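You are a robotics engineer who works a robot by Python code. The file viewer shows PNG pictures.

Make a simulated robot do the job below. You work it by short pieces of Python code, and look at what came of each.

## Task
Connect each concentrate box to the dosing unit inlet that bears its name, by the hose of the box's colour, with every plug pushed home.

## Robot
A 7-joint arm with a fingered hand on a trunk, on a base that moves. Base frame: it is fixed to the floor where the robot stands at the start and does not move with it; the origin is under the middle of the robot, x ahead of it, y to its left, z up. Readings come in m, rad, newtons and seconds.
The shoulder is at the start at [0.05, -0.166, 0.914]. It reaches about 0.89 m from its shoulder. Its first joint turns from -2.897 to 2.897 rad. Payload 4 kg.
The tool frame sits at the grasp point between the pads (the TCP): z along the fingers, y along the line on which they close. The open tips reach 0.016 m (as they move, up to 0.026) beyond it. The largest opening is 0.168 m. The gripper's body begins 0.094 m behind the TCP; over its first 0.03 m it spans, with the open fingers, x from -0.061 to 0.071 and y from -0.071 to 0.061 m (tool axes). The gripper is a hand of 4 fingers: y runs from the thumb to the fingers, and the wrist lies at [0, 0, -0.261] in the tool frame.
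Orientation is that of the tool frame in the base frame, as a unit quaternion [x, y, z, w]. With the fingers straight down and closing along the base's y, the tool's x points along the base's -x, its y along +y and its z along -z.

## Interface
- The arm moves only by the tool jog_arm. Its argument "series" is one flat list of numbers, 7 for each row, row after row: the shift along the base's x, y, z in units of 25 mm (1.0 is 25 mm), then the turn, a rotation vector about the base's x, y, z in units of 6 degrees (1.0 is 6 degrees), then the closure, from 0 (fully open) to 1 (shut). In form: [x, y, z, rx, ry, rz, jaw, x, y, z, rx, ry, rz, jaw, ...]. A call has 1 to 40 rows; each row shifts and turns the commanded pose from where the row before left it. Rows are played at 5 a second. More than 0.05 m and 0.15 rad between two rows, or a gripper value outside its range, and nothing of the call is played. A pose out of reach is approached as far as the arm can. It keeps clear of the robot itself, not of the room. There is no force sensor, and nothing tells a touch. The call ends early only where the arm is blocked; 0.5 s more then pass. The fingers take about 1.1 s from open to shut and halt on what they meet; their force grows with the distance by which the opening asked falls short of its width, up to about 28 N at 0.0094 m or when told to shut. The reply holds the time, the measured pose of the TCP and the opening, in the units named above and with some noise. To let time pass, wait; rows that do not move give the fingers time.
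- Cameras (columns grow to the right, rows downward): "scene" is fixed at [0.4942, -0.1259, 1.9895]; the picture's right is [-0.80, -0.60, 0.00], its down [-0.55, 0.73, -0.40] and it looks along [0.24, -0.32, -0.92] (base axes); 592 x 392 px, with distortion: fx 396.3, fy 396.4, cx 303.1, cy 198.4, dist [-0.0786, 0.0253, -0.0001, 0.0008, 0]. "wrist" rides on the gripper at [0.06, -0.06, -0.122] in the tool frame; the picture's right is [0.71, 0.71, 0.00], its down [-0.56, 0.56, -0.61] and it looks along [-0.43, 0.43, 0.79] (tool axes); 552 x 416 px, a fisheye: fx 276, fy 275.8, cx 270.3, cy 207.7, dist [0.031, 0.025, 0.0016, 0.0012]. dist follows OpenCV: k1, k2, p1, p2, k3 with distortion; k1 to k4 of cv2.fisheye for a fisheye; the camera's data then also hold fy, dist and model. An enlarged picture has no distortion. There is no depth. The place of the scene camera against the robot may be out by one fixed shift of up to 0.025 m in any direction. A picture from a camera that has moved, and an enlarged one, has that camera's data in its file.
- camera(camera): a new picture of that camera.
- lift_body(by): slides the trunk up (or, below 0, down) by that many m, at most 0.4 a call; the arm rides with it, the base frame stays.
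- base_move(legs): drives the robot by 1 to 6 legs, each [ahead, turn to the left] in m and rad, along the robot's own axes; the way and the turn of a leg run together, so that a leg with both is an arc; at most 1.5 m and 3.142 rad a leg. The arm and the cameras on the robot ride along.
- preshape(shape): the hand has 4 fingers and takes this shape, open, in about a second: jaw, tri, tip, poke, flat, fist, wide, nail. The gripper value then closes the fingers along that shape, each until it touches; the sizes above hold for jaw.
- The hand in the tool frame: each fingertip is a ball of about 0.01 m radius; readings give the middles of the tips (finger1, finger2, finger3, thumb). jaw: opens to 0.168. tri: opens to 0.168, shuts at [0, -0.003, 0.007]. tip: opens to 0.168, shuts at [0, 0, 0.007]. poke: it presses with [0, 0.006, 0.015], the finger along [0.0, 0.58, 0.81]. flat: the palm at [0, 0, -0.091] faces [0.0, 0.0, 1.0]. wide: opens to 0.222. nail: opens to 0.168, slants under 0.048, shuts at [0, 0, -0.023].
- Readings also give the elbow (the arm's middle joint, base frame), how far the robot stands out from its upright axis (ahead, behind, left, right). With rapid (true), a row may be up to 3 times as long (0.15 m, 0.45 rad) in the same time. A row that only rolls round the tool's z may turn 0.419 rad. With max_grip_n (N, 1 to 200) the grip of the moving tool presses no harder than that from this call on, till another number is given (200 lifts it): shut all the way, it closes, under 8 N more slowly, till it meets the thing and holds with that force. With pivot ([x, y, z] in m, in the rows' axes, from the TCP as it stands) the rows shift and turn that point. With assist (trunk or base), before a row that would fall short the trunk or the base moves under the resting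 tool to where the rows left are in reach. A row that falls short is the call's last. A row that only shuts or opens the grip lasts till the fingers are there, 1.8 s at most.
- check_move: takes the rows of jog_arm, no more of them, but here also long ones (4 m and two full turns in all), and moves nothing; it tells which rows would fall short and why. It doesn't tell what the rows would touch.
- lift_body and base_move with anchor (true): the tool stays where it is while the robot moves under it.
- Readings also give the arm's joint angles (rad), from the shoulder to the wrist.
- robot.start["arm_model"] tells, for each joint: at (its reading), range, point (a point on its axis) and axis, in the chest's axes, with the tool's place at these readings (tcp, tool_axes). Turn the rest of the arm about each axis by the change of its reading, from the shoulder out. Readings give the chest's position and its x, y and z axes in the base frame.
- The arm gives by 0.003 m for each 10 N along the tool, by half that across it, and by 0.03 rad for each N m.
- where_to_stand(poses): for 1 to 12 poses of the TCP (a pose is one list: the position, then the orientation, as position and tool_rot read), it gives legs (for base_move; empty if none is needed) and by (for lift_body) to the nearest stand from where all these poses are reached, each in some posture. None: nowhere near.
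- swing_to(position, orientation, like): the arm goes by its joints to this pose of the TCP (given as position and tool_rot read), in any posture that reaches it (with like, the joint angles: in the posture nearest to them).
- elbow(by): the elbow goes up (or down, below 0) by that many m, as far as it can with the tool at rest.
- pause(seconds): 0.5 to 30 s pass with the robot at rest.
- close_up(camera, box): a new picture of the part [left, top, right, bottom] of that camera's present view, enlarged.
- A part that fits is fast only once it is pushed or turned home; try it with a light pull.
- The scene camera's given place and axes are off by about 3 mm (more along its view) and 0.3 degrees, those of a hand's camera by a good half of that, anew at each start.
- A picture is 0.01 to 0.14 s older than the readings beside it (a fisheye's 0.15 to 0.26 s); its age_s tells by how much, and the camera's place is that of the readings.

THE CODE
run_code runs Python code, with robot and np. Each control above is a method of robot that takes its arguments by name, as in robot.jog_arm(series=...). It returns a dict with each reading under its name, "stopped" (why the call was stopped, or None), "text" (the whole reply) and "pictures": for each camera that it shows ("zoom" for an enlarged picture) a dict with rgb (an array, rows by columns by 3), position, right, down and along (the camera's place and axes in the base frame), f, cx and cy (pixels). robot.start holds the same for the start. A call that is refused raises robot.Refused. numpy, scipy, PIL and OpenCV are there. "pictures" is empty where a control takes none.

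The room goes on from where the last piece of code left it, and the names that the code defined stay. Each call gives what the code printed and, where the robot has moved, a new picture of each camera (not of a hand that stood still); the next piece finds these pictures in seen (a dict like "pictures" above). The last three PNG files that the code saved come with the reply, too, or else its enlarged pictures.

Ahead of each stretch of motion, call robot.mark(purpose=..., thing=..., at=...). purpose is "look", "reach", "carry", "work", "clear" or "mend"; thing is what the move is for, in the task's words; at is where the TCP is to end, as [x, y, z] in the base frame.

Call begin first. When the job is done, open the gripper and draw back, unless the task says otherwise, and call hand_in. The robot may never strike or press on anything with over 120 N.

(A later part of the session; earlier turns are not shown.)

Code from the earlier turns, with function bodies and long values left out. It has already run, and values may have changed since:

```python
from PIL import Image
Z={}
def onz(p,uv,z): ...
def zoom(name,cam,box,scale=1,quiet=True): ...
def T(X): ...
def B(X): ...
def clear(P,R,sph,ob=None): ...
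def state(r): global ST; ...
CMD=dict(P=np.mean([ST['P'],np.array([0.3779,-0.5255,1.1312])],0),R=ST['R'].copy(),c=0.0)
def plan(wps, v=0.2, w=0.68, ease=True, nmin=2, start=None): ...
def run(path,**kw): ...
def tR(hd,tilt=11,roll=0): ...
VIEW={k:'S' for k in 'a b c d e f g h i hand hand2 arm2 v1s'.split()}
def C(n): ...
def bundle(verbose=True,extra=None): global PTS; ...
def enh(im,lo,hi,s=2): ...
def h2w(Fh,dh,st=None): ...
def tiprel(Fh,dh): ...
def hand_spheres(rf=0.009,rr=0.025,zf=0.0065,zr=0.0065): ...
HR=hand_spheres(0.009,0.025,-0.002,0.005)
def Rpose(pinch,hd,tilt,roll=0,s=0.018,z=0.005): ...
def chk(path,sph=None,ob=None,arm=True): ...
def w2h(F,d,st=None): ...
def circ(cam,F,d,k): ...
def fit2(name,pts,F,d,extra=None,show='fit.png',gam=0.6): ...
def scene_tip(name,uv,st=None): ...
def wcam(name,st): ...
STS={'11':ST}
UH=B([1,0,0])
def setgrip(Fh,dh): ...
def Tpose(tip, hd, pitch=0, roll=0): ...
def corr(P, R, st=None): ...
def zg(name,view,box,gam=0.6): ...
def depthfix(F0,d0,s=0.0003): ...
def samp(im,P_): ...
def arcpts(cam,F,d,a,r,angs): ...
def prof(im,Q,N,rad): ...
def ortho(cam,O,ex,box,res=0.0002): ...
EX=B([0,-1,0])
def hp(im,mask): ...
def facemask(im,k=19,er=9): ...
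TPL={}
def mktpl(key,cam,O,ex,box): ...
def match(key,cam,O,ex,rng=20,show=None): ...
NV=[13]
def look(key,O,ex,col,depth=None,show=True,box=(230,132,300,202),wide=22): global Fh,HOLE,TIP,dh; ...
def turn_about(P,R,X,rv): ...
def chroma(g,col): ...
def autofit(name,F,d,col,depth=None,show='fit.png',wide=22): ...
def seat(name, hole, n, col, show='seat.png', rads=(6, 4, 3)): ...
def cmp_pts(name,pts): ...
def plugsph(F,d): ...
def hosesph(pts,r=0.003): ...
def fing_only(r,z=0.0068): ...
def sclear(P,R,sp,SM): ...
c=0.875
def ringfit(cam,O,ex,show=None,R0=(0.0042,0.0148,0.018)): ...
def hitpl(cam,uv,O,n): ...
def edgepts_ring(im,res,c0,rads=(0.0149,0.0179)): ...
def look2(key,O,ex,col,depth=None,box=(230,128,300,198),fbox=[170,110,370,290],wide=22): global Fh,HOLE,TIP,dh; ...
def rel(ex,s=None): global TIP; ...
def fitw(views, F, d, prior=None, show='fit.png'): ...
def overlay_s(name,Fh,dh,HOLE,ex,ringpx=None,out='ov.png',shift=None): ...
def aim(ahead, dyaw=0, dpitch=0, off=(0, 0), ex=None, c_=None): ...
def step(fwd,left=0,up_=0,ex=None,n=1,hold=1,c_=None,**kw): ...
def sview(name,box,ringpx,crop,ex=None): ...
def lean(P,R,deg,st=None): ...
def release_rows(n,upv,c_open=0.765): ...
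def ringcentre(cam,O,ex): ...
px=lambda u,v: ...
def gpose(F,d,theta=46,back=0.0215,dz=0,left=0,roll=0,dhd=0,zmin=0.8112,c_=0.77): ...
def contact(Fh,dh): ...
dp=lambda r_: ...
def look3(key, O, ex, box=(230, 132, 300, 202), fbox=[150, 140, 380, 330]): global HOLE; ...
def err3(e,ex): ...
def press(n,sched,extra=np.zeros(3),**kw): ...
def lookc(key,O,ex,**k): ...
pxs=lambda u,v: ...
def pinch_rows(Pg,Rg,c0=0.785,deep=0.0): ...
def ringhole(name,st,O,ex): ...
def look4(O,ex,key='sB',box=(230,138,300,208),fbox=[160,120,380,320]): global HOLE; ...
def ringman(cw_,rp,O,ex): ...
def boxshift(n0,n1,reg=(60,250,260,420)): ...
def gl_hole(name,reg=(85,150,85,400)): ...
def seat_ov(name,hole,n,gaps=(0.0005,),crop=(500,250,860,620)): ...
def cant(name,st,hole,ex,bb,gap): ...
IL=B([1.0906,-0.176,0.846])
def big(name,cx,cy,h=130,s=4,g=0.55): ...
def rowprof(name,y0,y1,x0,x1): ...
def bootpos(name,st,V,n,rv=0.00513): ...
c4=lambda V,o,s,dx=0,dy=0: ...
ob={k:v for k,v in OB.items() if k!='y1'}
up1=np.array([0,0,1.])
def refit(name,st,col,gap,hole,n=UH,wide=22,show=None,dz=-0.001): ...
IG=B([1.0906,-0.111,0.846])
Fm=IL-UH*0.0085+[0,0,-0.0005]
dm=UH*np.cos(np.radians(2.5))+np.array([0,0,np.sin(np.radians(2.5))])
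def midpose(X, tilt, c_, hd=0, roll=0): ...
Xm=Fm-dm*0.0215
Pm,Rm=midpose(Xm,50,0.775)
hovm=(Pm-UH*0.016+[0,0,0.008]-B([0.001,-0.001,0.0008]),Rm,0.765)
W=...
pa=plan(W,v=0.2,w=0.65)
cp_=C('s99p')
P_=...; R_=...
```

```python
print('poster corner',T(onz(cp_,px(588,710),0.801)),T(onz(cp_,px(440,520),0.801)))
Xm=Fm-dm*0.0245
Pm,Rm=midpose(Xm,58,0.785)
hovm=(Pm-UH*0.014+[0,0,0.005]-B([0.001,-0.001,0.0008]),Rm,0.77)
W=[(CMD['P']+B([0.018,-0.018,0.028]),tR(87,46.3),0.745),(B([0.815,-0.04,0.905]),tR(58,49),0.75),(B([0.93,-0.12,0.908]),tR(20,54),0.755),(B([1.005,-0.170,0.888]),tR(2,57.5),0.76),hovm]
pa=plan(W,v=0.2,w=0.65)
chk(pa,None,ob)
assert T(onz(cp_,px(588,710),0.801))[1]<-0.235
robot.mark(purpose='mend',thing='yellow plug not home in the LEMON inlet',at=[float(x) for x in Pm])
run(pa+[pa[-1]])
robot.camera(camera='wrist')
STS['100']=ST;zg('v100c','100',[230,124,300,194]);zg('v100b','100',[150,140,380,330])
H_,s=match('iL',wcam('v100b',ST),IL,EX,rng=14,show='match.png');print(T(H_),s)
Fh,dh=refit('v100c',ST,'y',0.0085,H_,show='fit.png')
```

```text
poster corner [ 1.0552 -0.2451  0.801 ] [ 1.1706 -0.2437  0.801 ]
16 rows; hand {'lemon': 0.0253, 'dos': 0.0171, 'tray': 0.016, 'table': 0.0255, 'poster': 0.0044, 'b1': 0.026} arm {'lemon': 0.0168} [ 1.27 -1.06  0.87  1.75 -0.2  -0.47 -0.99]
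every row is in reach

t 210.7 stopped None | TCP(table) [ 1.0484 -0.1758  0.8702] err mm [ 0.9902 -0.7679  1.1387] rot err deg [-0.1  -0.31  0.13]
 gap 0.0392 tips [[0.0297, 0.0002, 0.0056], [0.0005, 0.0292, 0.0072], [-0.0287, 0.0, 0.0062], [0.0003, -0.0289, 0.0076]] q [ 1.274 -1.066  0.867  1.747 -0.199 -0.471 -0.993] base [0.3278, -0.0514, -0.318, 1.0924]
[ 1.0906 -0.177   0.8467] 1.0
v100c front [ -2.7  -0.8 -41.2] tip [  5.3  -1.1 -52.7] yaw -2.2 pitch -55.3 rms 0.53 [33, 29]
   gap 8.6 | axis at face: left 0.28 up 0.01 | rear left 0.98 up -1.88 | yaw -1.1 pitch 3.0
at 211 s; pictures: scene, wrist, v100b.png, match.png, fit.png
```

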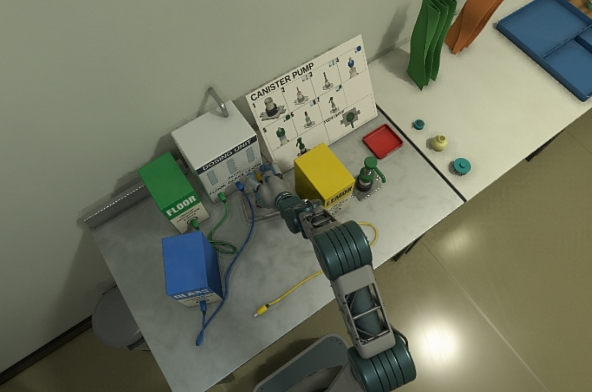

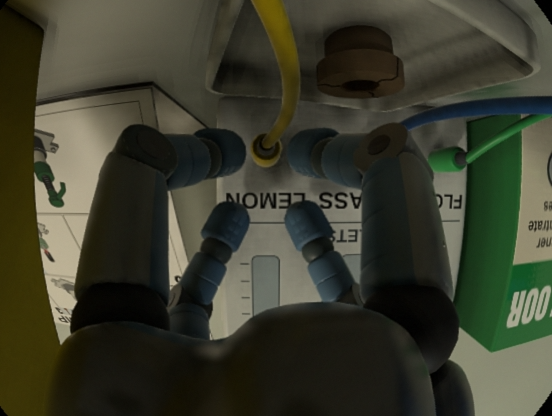

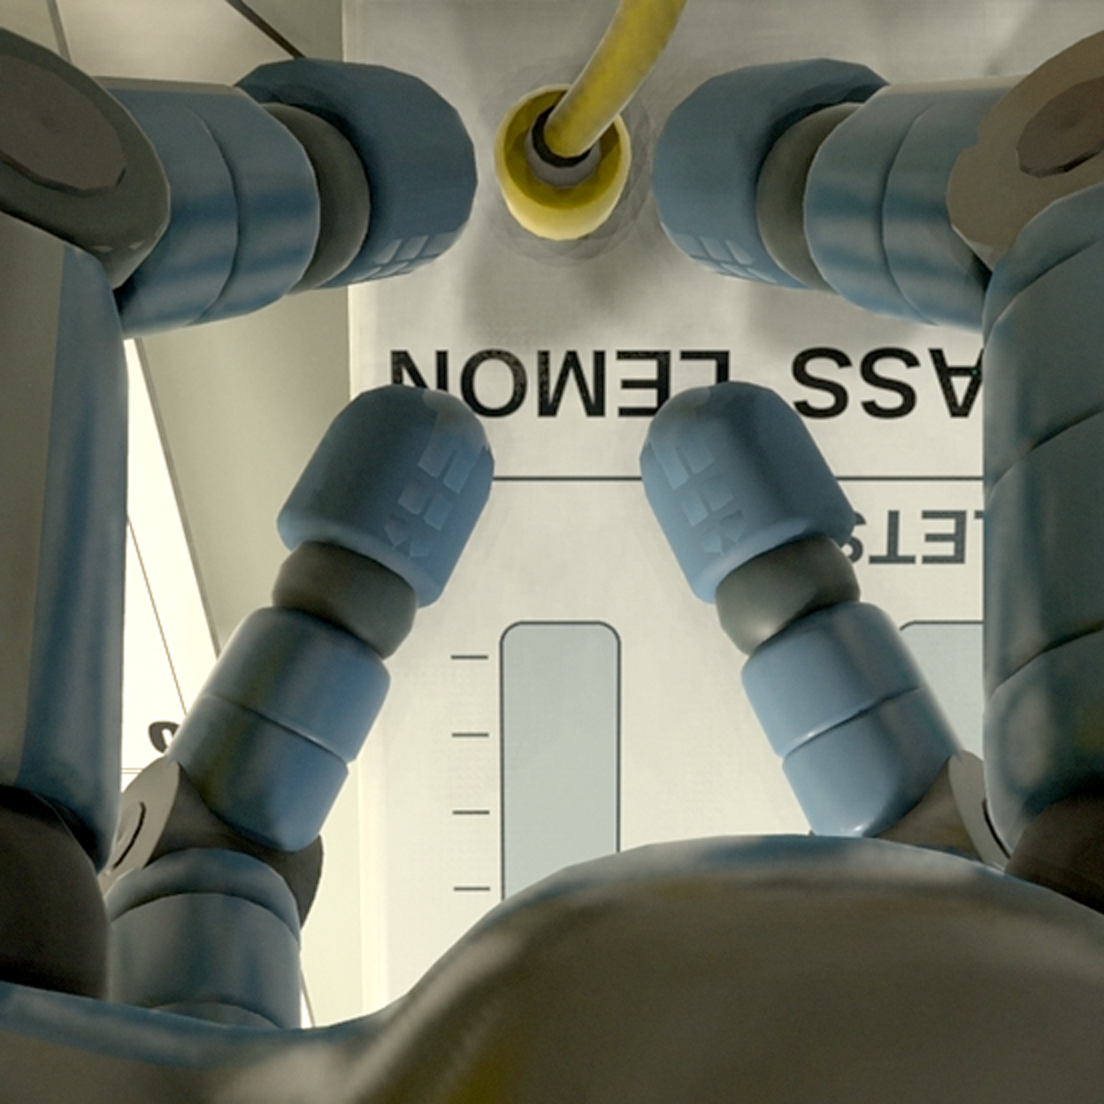

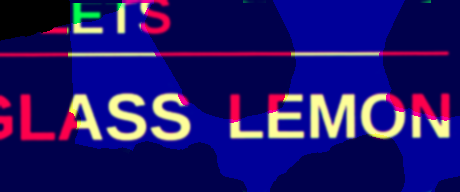

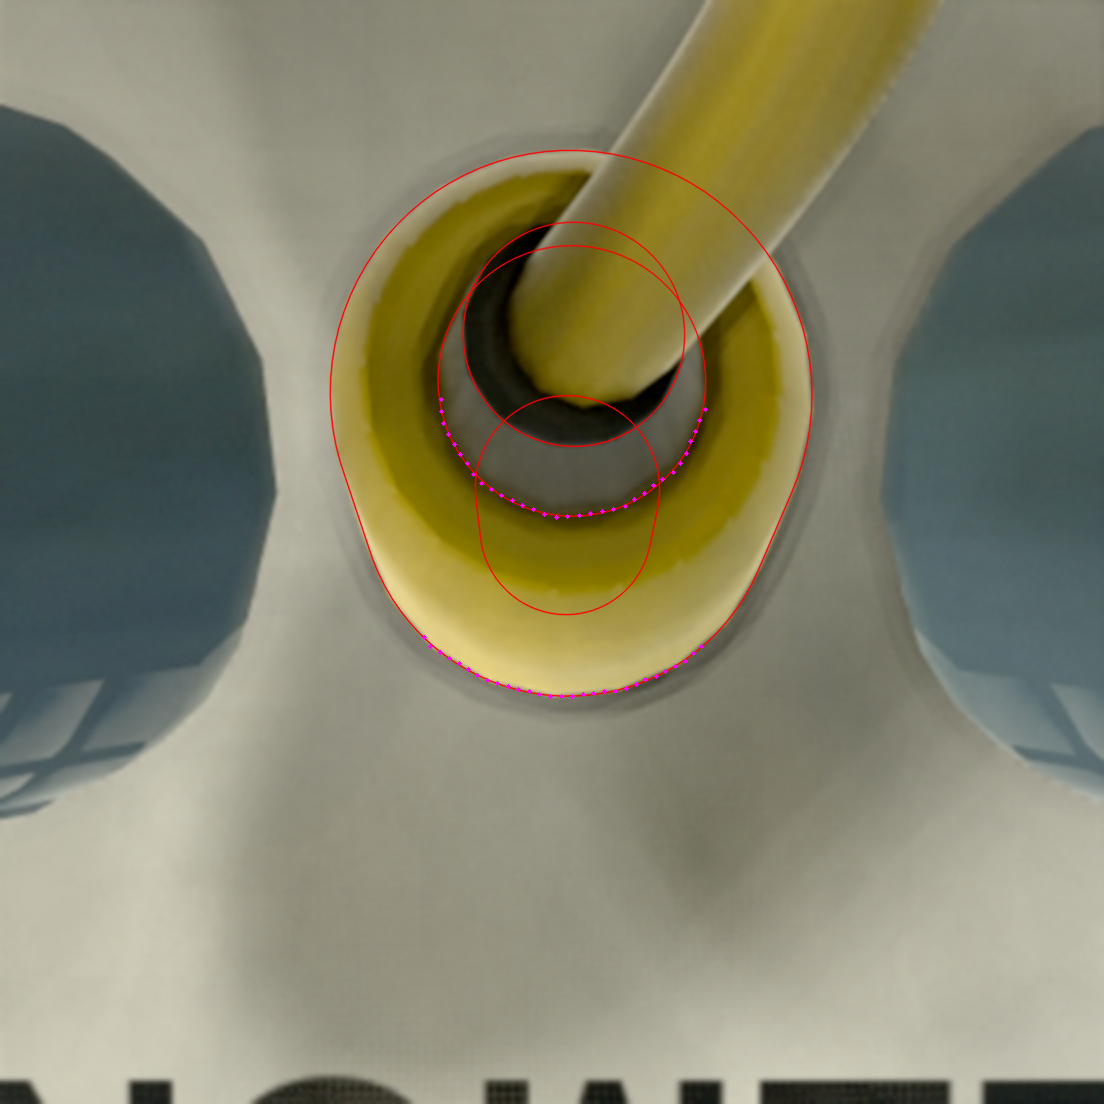

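```python
a,o=big('v100c',285,195,90,6,0.6);print(o);Image.fromarray(a).save('cmp.png')
Fw,dw=h2w(Fh,dh);print(T(Fw),T(Fw-dw*0.028))
A=Z['v100c']['rgb'].astype(float)
print(A[186:196,214:228].mean(0).T.round());print(A[186:196,345:359].mean(0).T.round())
cw=wcam('v100c',ST);print(cw['f'],np.linalg.norm(Fw-dw*0.028-cw['position']))
```

```text
(195, 105)
[ 1.082  -0.1765  0.8463] [ 1.0541 -0.176   0.8448]
[[22. 21. 21. 20. 20. 24. 29. 30. 34. 37. 39. 40. 40. 38.]
 [17. 17. 17. 16. 16. 20. 25. 27. 30. 33. 34. 36. 36. 35.]
 [ 1.  1.  1.  0.  1.  4.  9. 11. 14. 18. 21. 23. 25. 25.]]
[[51. 50. 49. 48. 44. 40. 34. 26. 23. 23. 24. 24. 24. 25.]
 [50. 49. 47. 46. 42. 38. 31. 23. 18. 18. 18. 18. 18. 19.]
 [40. 39. 37. 35. 31. 26. 19.  9.  3.  1.  1.  1.  1.  0.]]
2059.2 0.15463522505943725
at 211 s; pictures: cmp.png
```

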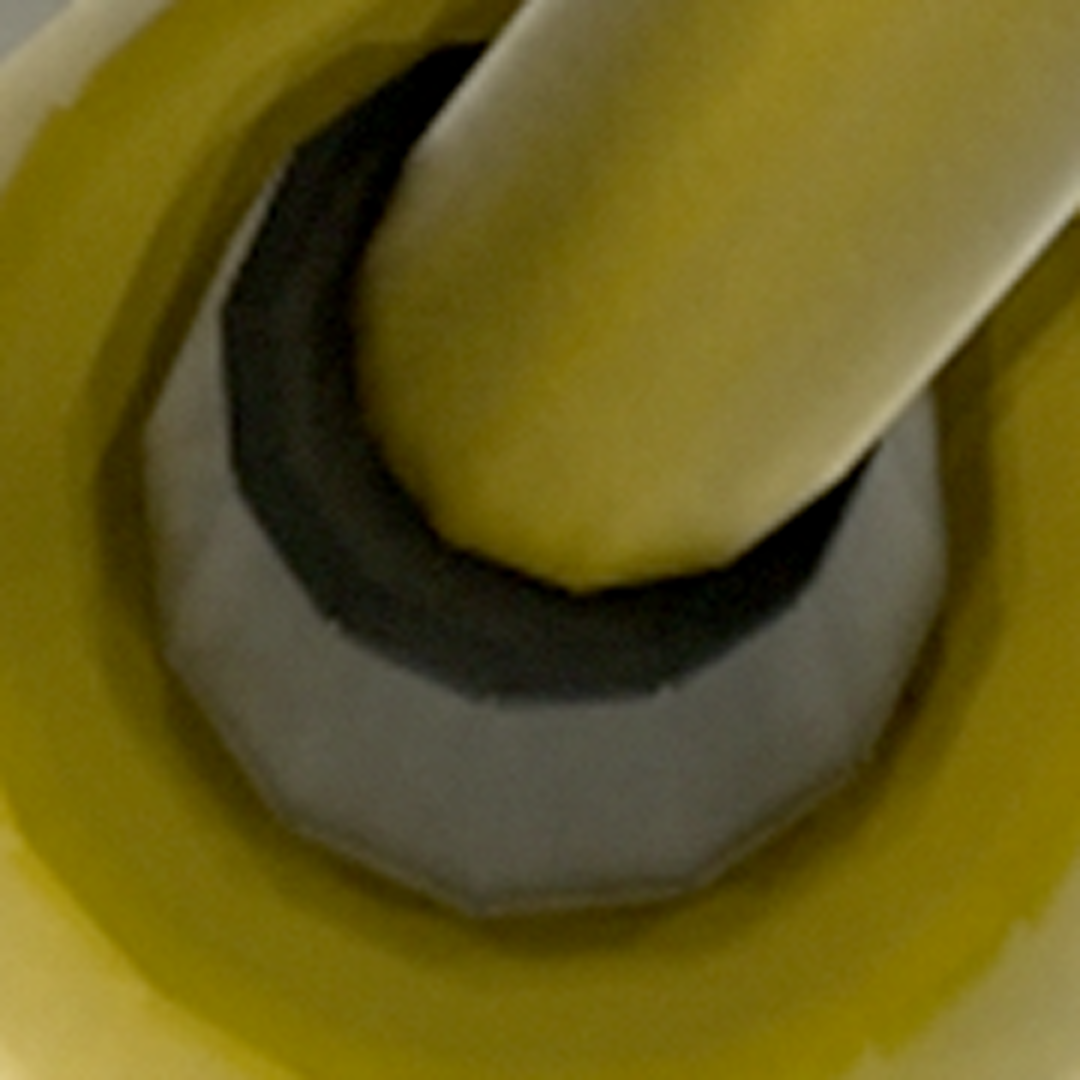

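```python
X0=Fw-dw*0.024;X1=Fw-dw*0.0228
A0=corr(*midpose(X0,58,0.785))
pa=plan([(A0[0]-UH*0.006+[0,0,0.0008],A0[1],0.778),(*A0,0.785)],v=0.03,w=0.3)
for X,c_ in((X0*0.6+X1*0.4,0.805),(X1,0.83),(X1,0.875),(X1,0.875)):
    pa.append((*corr(*midpose(X,58,c_)),c_))
for p in pa:
    r_=max(0.094-0.084*p[2],0.0215);print(T(p[0]).round(4),round(p[2],3),{k:round(v*1e3,1) for k,v in clear(p[0]+ST['P']-CMD['P'],p[1],hand_spheres(r_,r_)).items() if v<0.02})
robot.mark(purpose='mend',thing='yellow plug not home in the LEMON inlet',at=[float(x) for x in pa[-1][0]])
run(pa,max_grip_n=25)
robot.camera(camera='wrist')
def insp(O,key,col,gap,n=UH,box=(230,132,300,202)):
    global Fh,dh,H_
    NV[0]+=1;k=str(NV[0]);STS[k]=ST
    for sfx,bx_ in(('c',list(box)),('b',[150,140,380,330])):
        Z['v'+k+sfx]=robot.close_up(camera='wrist',box=bx_)['pictures']['zoom'];VIEW['v'+k+sfx]=k
    H_,s=match(key,wcam('v'+k+'b',ST),O,np.cross(n,[0,0,1.]),rng=14);print(k,'hole',T(H_),s)
    Fh,dh=refit('v'+k+'c',ST,col,gap,H_,n,show='fit.png');tiprel(Fh,dh);return k
NV[0]=100
insp(IL,'iL','y',0.0085)
```

```text
[ 1.0488 -0.1751  0.8681] 0.771 {'dos': 14.8, 'tray': 16.3, 'poster': 3.3, 'y1': 4.2}
[ 1.052  -0.1752  0.8664] 0.774 {'dos': 11.6, 'tray': 14.8, 'poster': 3.3, 'y1': 2.5}
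[ 1.0566 -0.1753  0.865 ] 0.779 {'dos': 7.1, 'tray': 13.6, 'poster': 3.4, 'y1': 1.2}
[ 1.0601 -0.1753  0.8644] 0.783 {'dos': 3.7, 'tray': 13.7, 'poster': 3.5, 'y1': 0.9}
[ 1.0618 -0.1753  0.8643] 0.785 {'dos': 2.1, 'tray': 14.1, 'poster': 3.6, 'y1': 0.8}
[ 1.0618 -0.1753  0.8633] 0.805 {'dos': 2.7, 'tray': 14.3, 'poster': 4.5, 'y1': -0.4}
[ 1.0622 -0.1753  0.8618] 0.83 {'dos': 3.1, 'tray': 14.0, 'poster': 5.7, 'y1': -1.9}
[ 1.0621 -0.1753  0.8595] 0.875 {'dos': 4.3, 'tray': 13.3, 'poster': 7.3, 'y1': -3.9}
[ 1.0621 -0.1753  0.8595] 0.875 {'dos': 4.3, 'tray': 13.3, 'poster': 7.3, 'y1': -3.9}
t 212.9 stopped None | TCP(table) [ 1.063  -0.1749  0.8602] err mm [0.927  0.4597 0.692 ] rot err deg [ 0.   -0.06 -0.35]
 gap 0.031 tips [[0.0202, 0.0004, 0.0042], [0.0003, 0.0088, -0.0015], [-0.0084, -0.0004, -0.0012], [-0.0004, -0.021, 0.0038]] q [ 1.236 -1.03   0.913  1.689 -0.188 -0.452 -0.976] base [0.3278, -0.0514, -0.318, 1.0924]
101 hole [ 1.0906 -0.1759  0.846 ] 0.99
v101c front [ -2.2  -0.3 -23.9] tip [  6.   -0.4 -35.3] yaw -0.7 pitch -54.2 rms 0.62 [33, 29]
   gap 8.6 | axis at face: left 0.44 up 0.13 | rear left 1.02 up -2.10 | yaw -0.9 pitch 3.5
along -23.0 perp [ 1.6 14.7  1. ]
along -15.9 perp [17.5  6.7 12.5]
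along -15.7 perp [17.1 -6.  12.3]
along -23.4 perp [  1.3 -15.    1.1]
at 213 s; pictures: scene, wrist, fit.png
```

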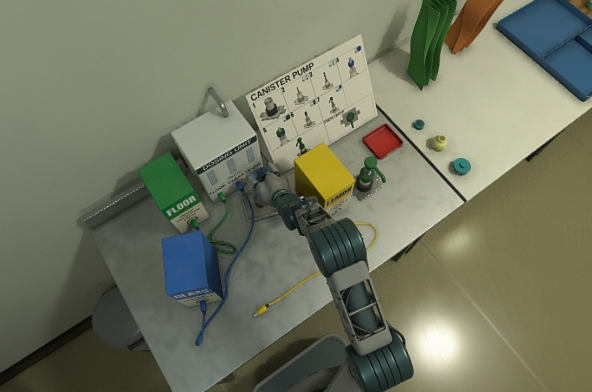

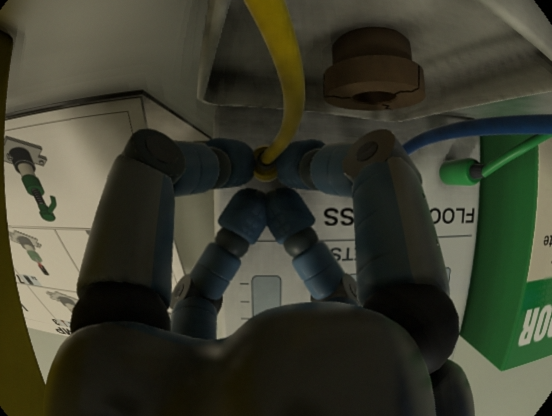

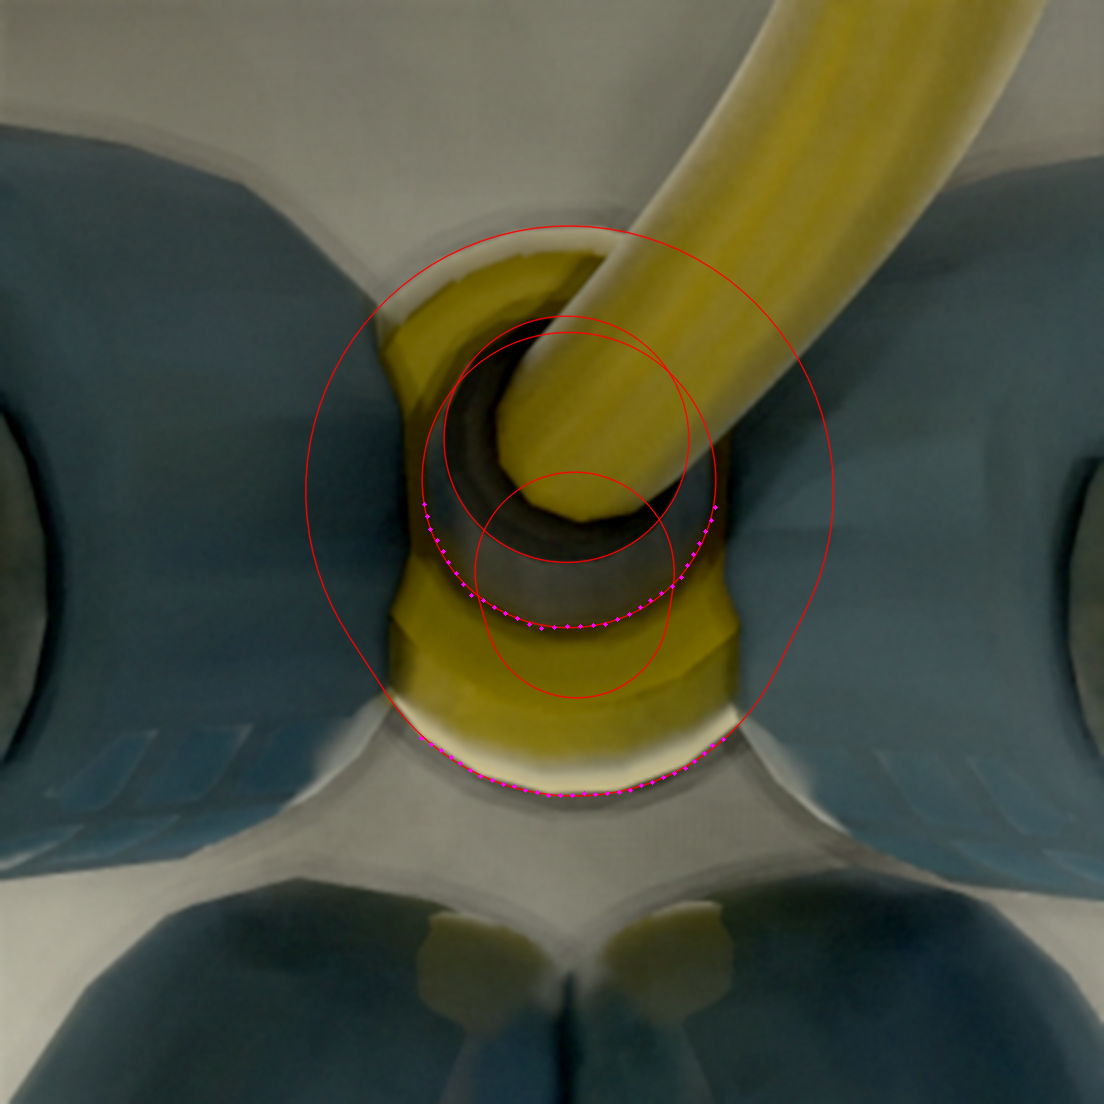

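```python
PG0=ST['P'].copy()
P0=CMD['P'].copy();D=np.array([0,0,0.0019])+EX*0.0009
run([(P0+D,CMD['R'],c),(P0+D+UH*0.003,CMD['R'],c),(P0+D+UH*0.003,CMD['R'],c)])
adv=(ST['P']-PG0)@UH;print('adv',adv*1e3)
robot.camera(camera='wrist')
insp(IL,'iL','y',0.0085-adv)
```

```text
t 213.6 stopped None | TCP(table) [ 1.0634 -0.1765  0.8609] err mm [-1.6389 -0.287  -0.508 ] rot err deg [-0.03  0.05 -0.01]
 gap 0.0303 tips [[0.0202, 0.0004, 0.0042], [0.0003, 0.0088, -0.0015], [-0.0084, -0.0004, -0.0012], [0.0002, -0.0204, 0.0054]] q [ 1.232 -1.025  0.911  1.682 -0.192 -0.44  -0.977] base [0.3278, -0.0514, -0.318, 1.0924]
adv 0.4340230166529489
102 hole [ 1.0906 -0.1766  0.8461] 0.98
v102c front [ -2.5   0.2 -24.1] tip [  5.6   0.3 -35.5] yaw 1.1 pitch -54.6 rms 0.64 [33, 29]
   gap 8.1 | axis at face: left 0.30 up 0.25 | rear left -0.02 up -1.63 | yaw 0.5 pitch 3.0
along -22.7 perp [ 1.6 14.7  1.4]
along -15.9 perp [17.7  6.4 12.6]
along -16.0 perp [17.4 -6.2 12.3]
along -22.4 perp [  0.9 -14.2   0.4]
at 214 s; pictures: scene, wrist, fit.png
```

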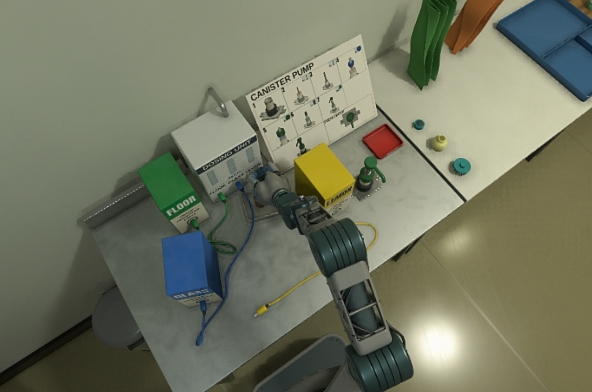

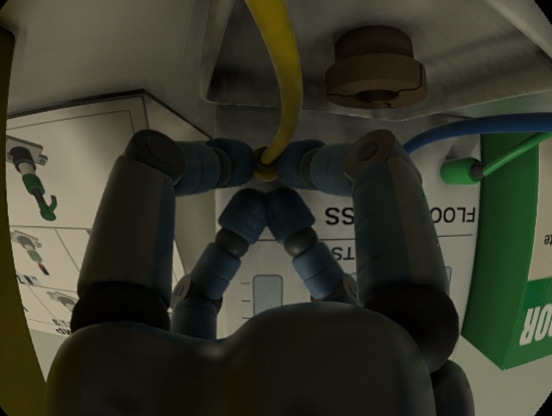

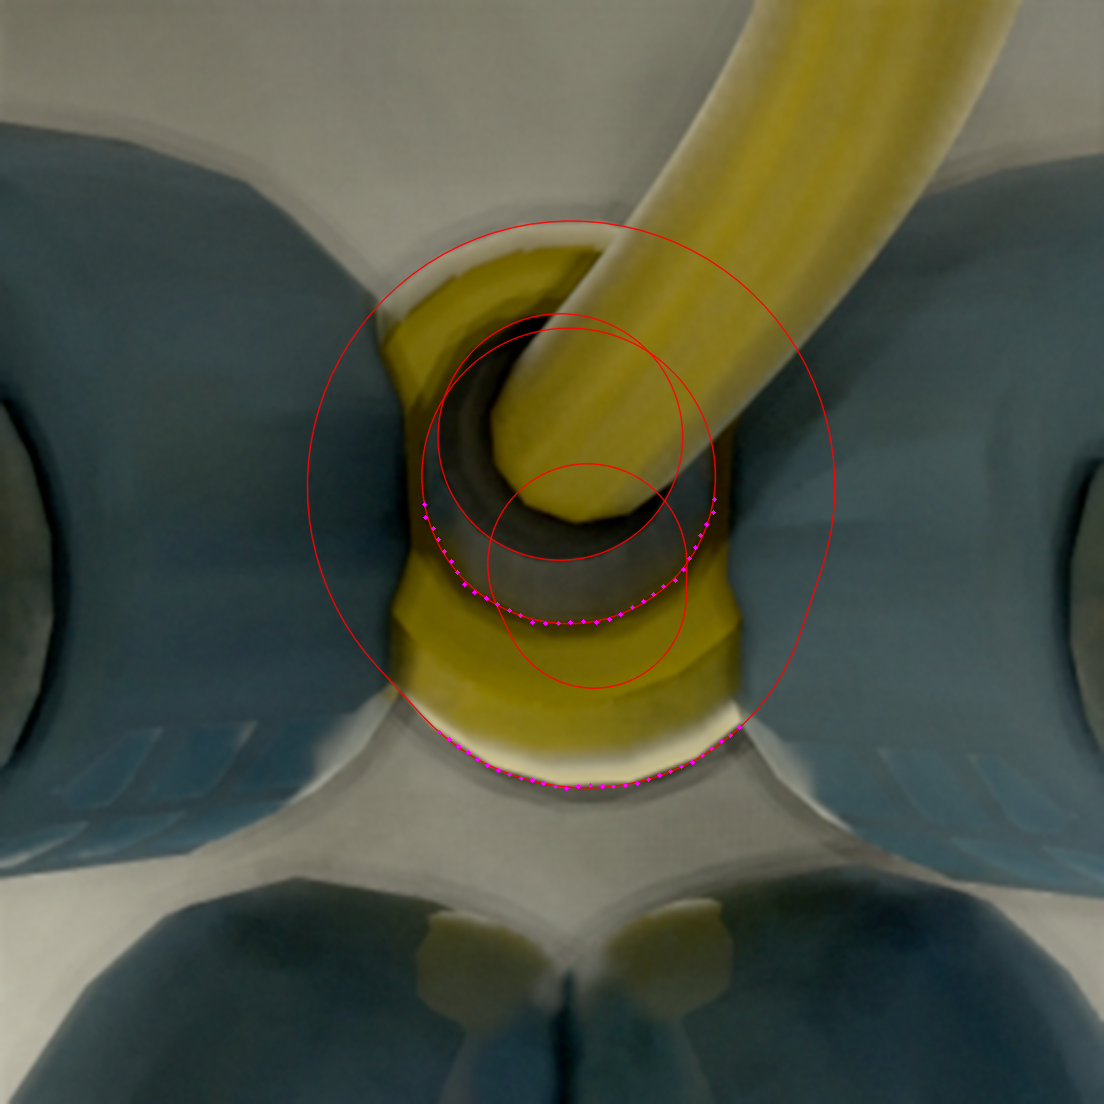

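```python
press(UH,[(-1.5,-3),(0,-3.2),(1.5,-3.2),(1.5,-3.2)])
X_=lambda s:(s['P']+s['R']@((STS['101']['tips'][0]+STS['101']['tips'][3])/2))
adv=(X_(ST)-X_(STS['101']))@UH;print('adv',adv*1e3,T(X_(ST)),T(X_(STS['101'])))
robot.camera(camera='wrist')
insp(IL,'iL','y',0.0085-adv)
```

```text
{'lemon': 25, 'dos': 18, 'tray': 12, 'poster': 9, 'b1': 24, 'y1': -2}
t 214.9 stopped None | TCP(table) [ 1.0673 -0.1779  0.8614] err mm [-0.1313 -1.6654  0.2146] rot err deg [0.08 0.13 0.02]
 gap 0.0303 tips [[0.0202, 0.0004, 0.0042], [0.0003, 0.0088, -0.0015], [-0.0084, -0.0004, -0.0012], [0.0002, -0.0204, 0.0054]] q [ 1.206 -0.997  0.89   1.66  -0.185 -0.34  -0.969] base [0.3278, -0.0514, -0.318, 1.0924]
adv 3.421750184891006 [ 1.0622 -0.1781  0.8475] [ 1.0588 -0.1751  0.846 ]
103 hole [ 1.0906 -0.1781  0.8455] 0.97
v103c front [ -2.    0.2 -24. ] tip [  6.4   0.4 -35.3] yaw 1.2 pitch -53.4 rms 0.59 [33, 29]
   gap 5.0 | axis at face: left 0.46 up 0.39 | rear left 0.11 up -0.14 | yaw 0.6 pitch 0.9
along -22.9 perp [ 1.6 14.7  1.4]
along -15.7 perp [17.3  6.5 12.9]
along -15.8 perp [17.  -6.2 12.5]
along -22.7 perp [  0.9 -14.2   0.4]
at 215 s; pictures: scene, wrist, fit.png
```

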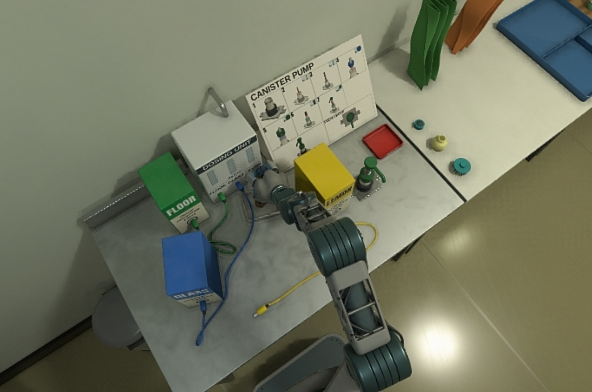

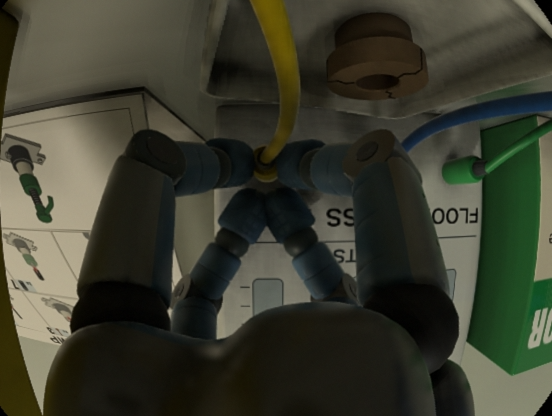

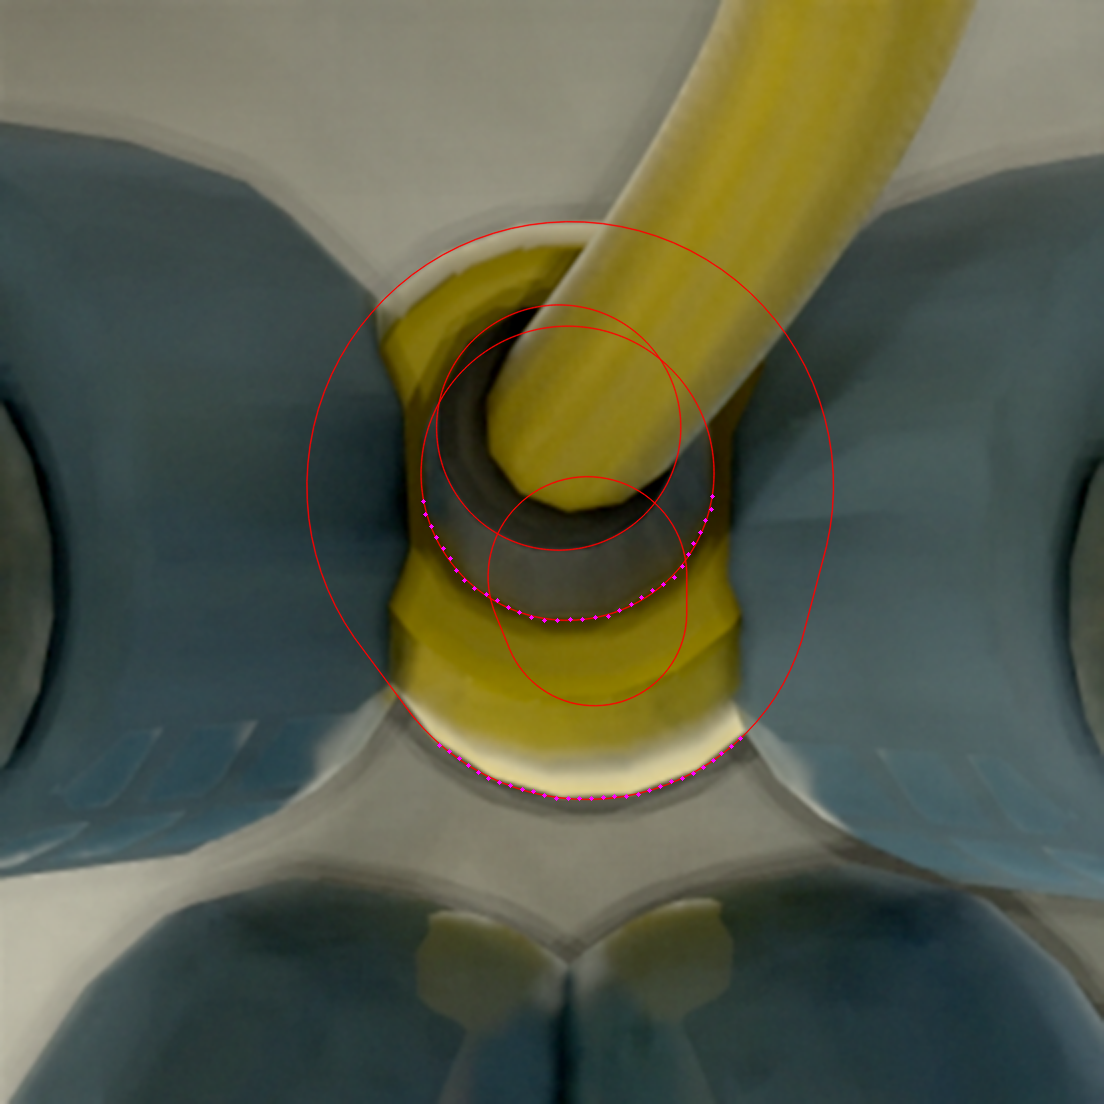

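```python
press(UH,[(4,0),(8,0),(11.5,0),(11.5,0)])
adv=(X_(ST)-X_(STS['101']))@UH;print('adv',adv*1e3,T(X_(ST)),T(X_(STS['101'])))
robot.camera(camera='wrist')
k=insp(IL,'iL','y',max(0,0.0085-adv))
a,o=big('v'+k+'c',285,245,90,6,0.6);b,o=big('v103c',285,245,90,6,0.6);Image.fromarray(np.hstack([b,a])).save('cmp.png')
```

```text
{'lemon': 25, 'dos': 7, 'tray': 14, 'poster': 9, 'b1': 19, 'y1': -2}
t 215.8 stopped None | TCP(table) [ 1.0715 -0.1774  0.8608] err mm [-7.3598 -1.2137 -0.3854] rot err deg [0.33 0.75 0.06]
 gap 0.0306 tips [[0.0202, 0.0004, 0.0042], [0.0003, 0.0088, -0.0015], [-0.0084, -0.0004, -0.0012], [0.0002, -0.0204, 0.0054]] q [ 1.185 -0.974  0.904  1.627 -0.183 -0.311 -0.963] base [0.3277, -0.0514, -0.318, 1.0931]
adv 7.543951545127561 [ 1.0663 -0.1776  0.8469] [ 1.0588 -0.1751  0.846 ]
104 hole [ 1.0906 -0.177   0.8449] 0.97
v104c front [ -1.9   0.4 -24. ] tip [  6.5   0.8 -35.2] yaw 2.5 pitch -53.4 rms 0.62 [33, 28]
   gap 0.8 | axis at face: left 0.11 up 0.25 | rear left -0.62 up 0.07 | yaw 1.4 pitch 0.4
along -22.8 perp [ 1.4 14.7  1.5]
along -15.6 perp [17.2  6.4 13. ]
along -15.9 perp [17.  -6.2 12.4]
along -22.9 perp [  0.9 -14.1   0.2]
at 216 s; pictures: scene, wrist, fit.png
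```

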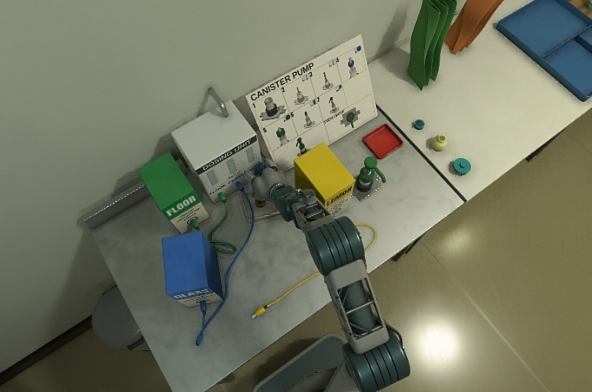

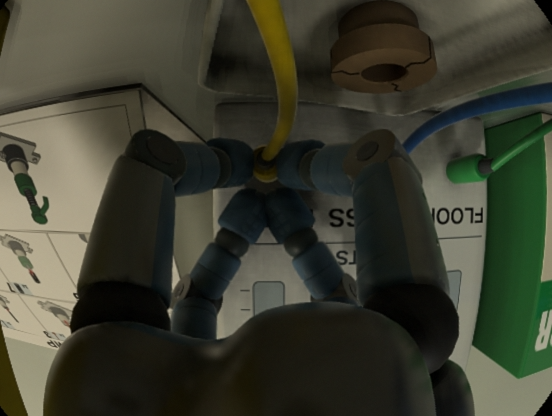

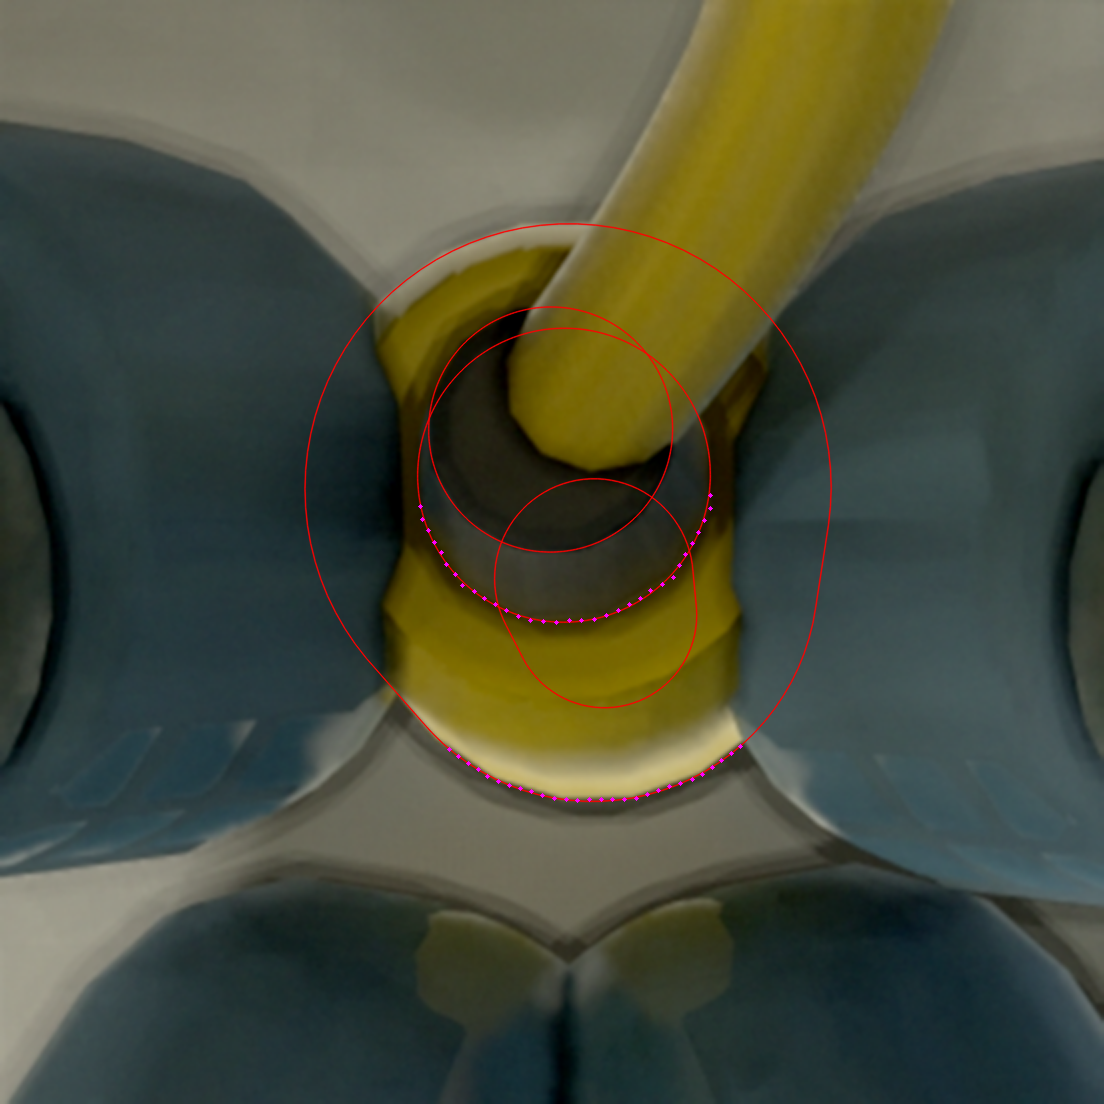

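```python
robot.mark(purpose='work',thing='light pull on the yellow plug in the LEMON inlet',at=[float(x) for x in ST['P']-UH*0.001])
step(-12.0,0.4,-0.8,EX,n=3)
adv=(X_(ST)-X_(STS['101']))@UH;print('adv',adv*1e3,T(X_(ST)),T(X_(STS['101'])))
robot.camera(camera='wrist')
k=insp(IL,'iL','y',max(0,0.0085-adv))
# distance of the camera from the face, from the scale of the lettering
def facedist(k,key,O,ex):
    n=np.cross([0,0,1.],ex);out=[]
    for du in np.arange(-0.008,0.0081,0.002):
        cw=wcam('v'+k+'b',STS[k]);t,tm,box=TPL[key]
        out.append((round(du*1e3),match(key,cw,O+n*du,ex,rng=14)[1]))
    return out
for kk in('100','101','103','104',k): print(kk,facedist(kk,'iL',IL,EX))
```

```text
t 216.7 stopped None | TCP(table) [ 1.0712 -0.1765  0.8627] err mm [ 4.329  -0.6633  2.3146] rot err deg [ 0.02 -0.39  0.14]
 gap 0.0303 tips [[0.0202, 0.0004, 0.0042], [0.0003, 0.0088, -0.0015], [-0.0084, -0.0004, -0.0012], [0.0002, -0.0204, 0.0054]] q [ 1.197 -0.986  0.899  1.649 -0.185 -0.349 -0.97 ] base [0.3281, -0.0515, -0.316, 1.0937]
adv 7.5092387668801175 [ 1.0663 -0.1767  0.8487] [ 1.0588 -0.1751  0.846 ]
105 hole [ 1.0906 -0.1761  0.8472] 0.96
v105c front [ -1.9   0.1 -23.9] tip [  6.4   0.3 -35.2] yaw 1.5 pitch -53.4 rms 0.7 [33, 29]
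   gap 0.9 | axis at face: left -0.19 up 0.18 | rear left -0.63 up -0.56 | yaw 0.9 pitch 1.5
along -22.8 perp [ 1.5 14.8  1.4]
along -15.6 perp [17.2  6.6 12.9]
along -15.7 perp [17.  -6.1 12.5]
along -22.6 perp [  0.9 -14.1   0.4]
100 [(-8, 0.72), (-6, 0.8), (-4, 0.89), (-2, 0.96), (0, 1.0), (2, 0.97), (4, 0.9), (6, 0.82), (8, 0.73)]
101 [(-8, 0.84), (-6, 0.89), (-4, 0.94), (-2, 0.96), (0, 0.99), (2, 0.98), (4, 0.97), (6, 0.95), (8, 0.92)]
103 [(-8, 0.71), (-6, 0.84), (-4, 0.92), (-2, 0.96), (0, 0.97), (2, 0.99), (4, 0.99), (6, 0.97), (8, 0.94)]
104 [(-8, 0.83), (-6, 0.89), (-4, 0.94), (-2, 0.97), (0, 0.97), (2, 0.97), (4, 0.95), (6, 0.93), (8, 0.9)]
105 [(-8, 0.82), (-6, 0.88), (-4, 0.92), (-2, 0.95), (0, 0.96), (2, 0.96), (4, 0.94), (6, 0.91), (8, 0.87)]
at 217 s; pictures: scene, wrist, fit.png
```

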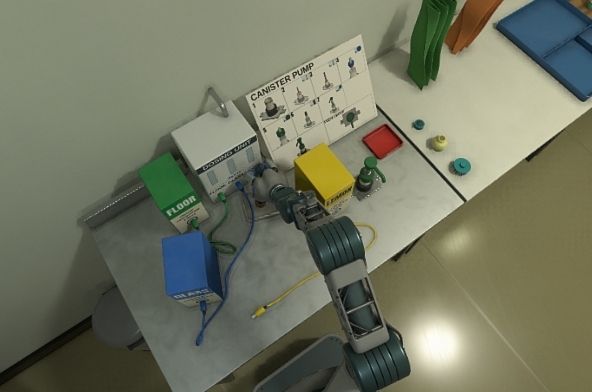

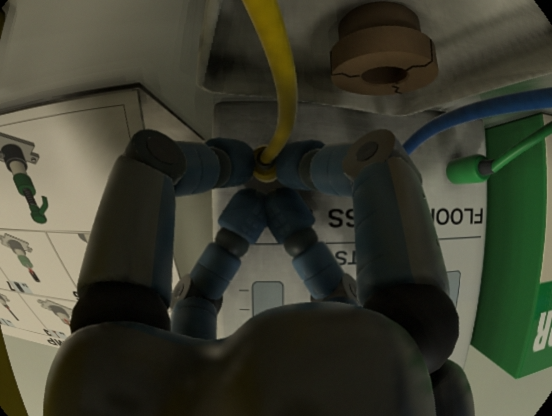

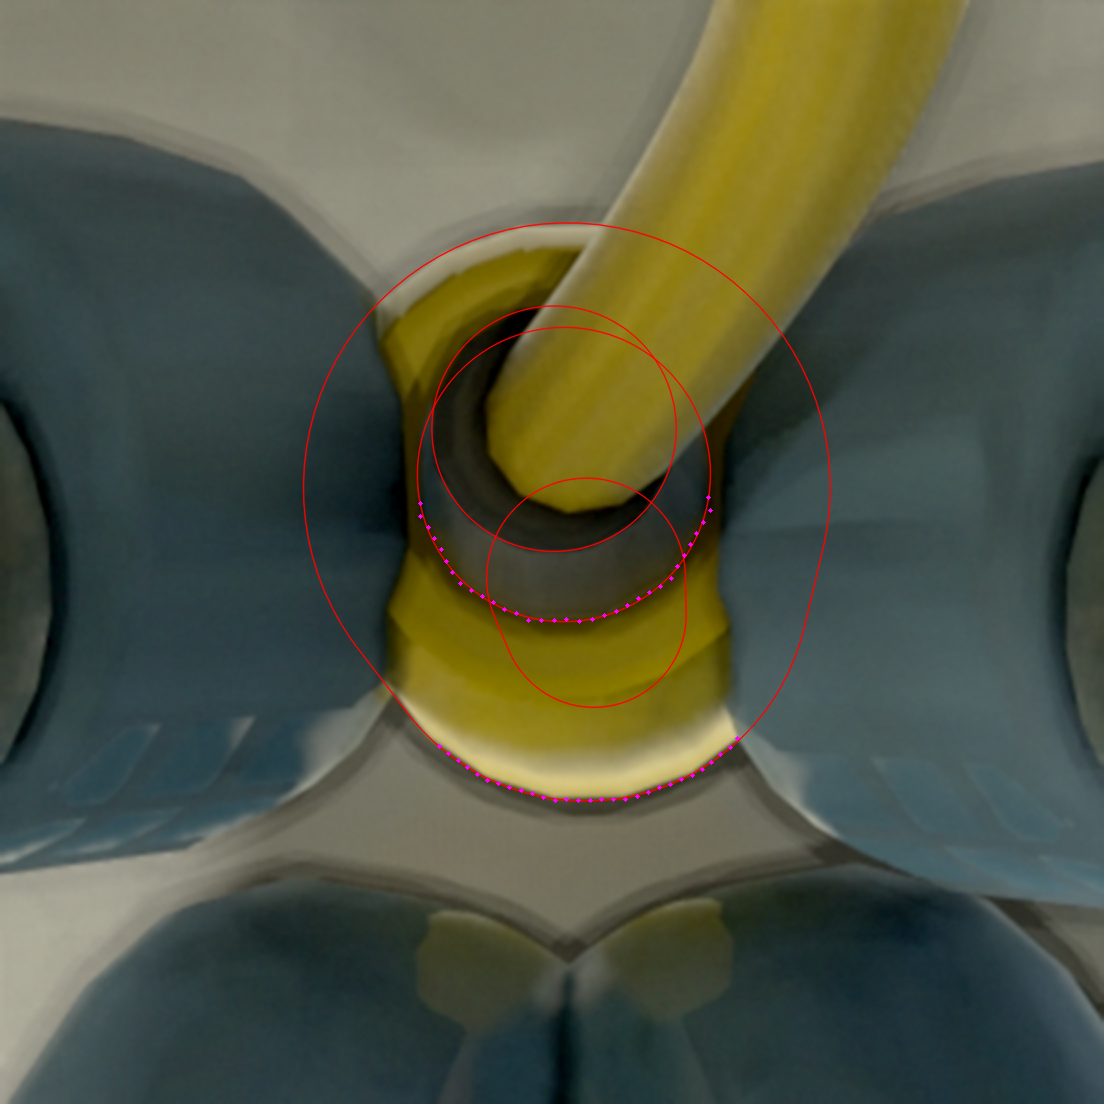

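```python
P0,R0=CMD['P'].copy(),CMD['R'].copy();rr=[]
for f_,u_,dg_,c_ in((1.5,1,3,0.84),(-2,2,5,0.812),(-9,6,5,0.785),(-22,17,3,0.77),(-40,29,0,0.76)):
    P_,R_=lean(P0,R0,dg_);rr.append((P_+UH*f_*1e-3+up1*u_*1e-3,R_,c_))
for p in rr:
    r_=max(0.094-0.084*p[2],0.0215);print(T(p[0]).round(4),round(p[2],3),{k:round(v*1e3,1) for k,v in clear(p[0]+B([0.001,-0.001,0.001]),p[1],hand_spheres(r_,r_)).items() if v<0.02})
robot.mark(purpose='clear',thing='yellow plug in the LEMON inlet',at=[float(x) for x in rr[-1][0]])
run(rr)
robot.camera(camera='scene')
zoom('s106','scene',[232,160,280,196],1);VIEW['s106']='S'
Image.fromarray(seat_ov('s106',PTS['iL'],UH,(0.0,),crop=(330,100,900,620))).save('seat.png')
```

```text
[ 1.0676 -0.1758  0.8616] 0.84 {'dos': -2.1, 'tray': 14.6, 'poster': 5.4, 'y1': -3.2}
[ 1.0636 -0.1758  0.8627] 0.812 {'dos': 1.5, 'tray': 13.5, 'poster': 4.1, 'y1': -1.5}
[ 1.0566 -0.1758  0.8667] 0.785 {'dos': 7.7, 'tray': 15.5, 'poster': 2.9, 'y1': 0.1}
[ 1.0441 -0.1758  0.8776] 0.77 {'dos': 19.2, 'poster': 3.1, 'y1': 7.3}
[ 1.0269 -0.1758  0.8894] 0.76 {'poster': 11.3}
t 218.2 stopped None | TCP(table) [ 1.0256 -0.1759  0.8881] err mm [-1.3317 -0.0425 -1.2854] rot err deg [-0.15  0.01 -0.39]
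 gap 0.0407 tips [[0.0295, 0.0004, 0.0056], [-0.0002, 0.0276, 0.006], [-0.028, 0.0003, 0.0059], [-0.0004, -0.0291, 0.0061]] q [ 1.276 -1.068  0.738  1.843 -0.175 -0.375 -0.969] base [0.3278, -0.0514, -0.318, 1.0937]
at 218 s; pictures: scene, wrist, s106.png, seat.png
```

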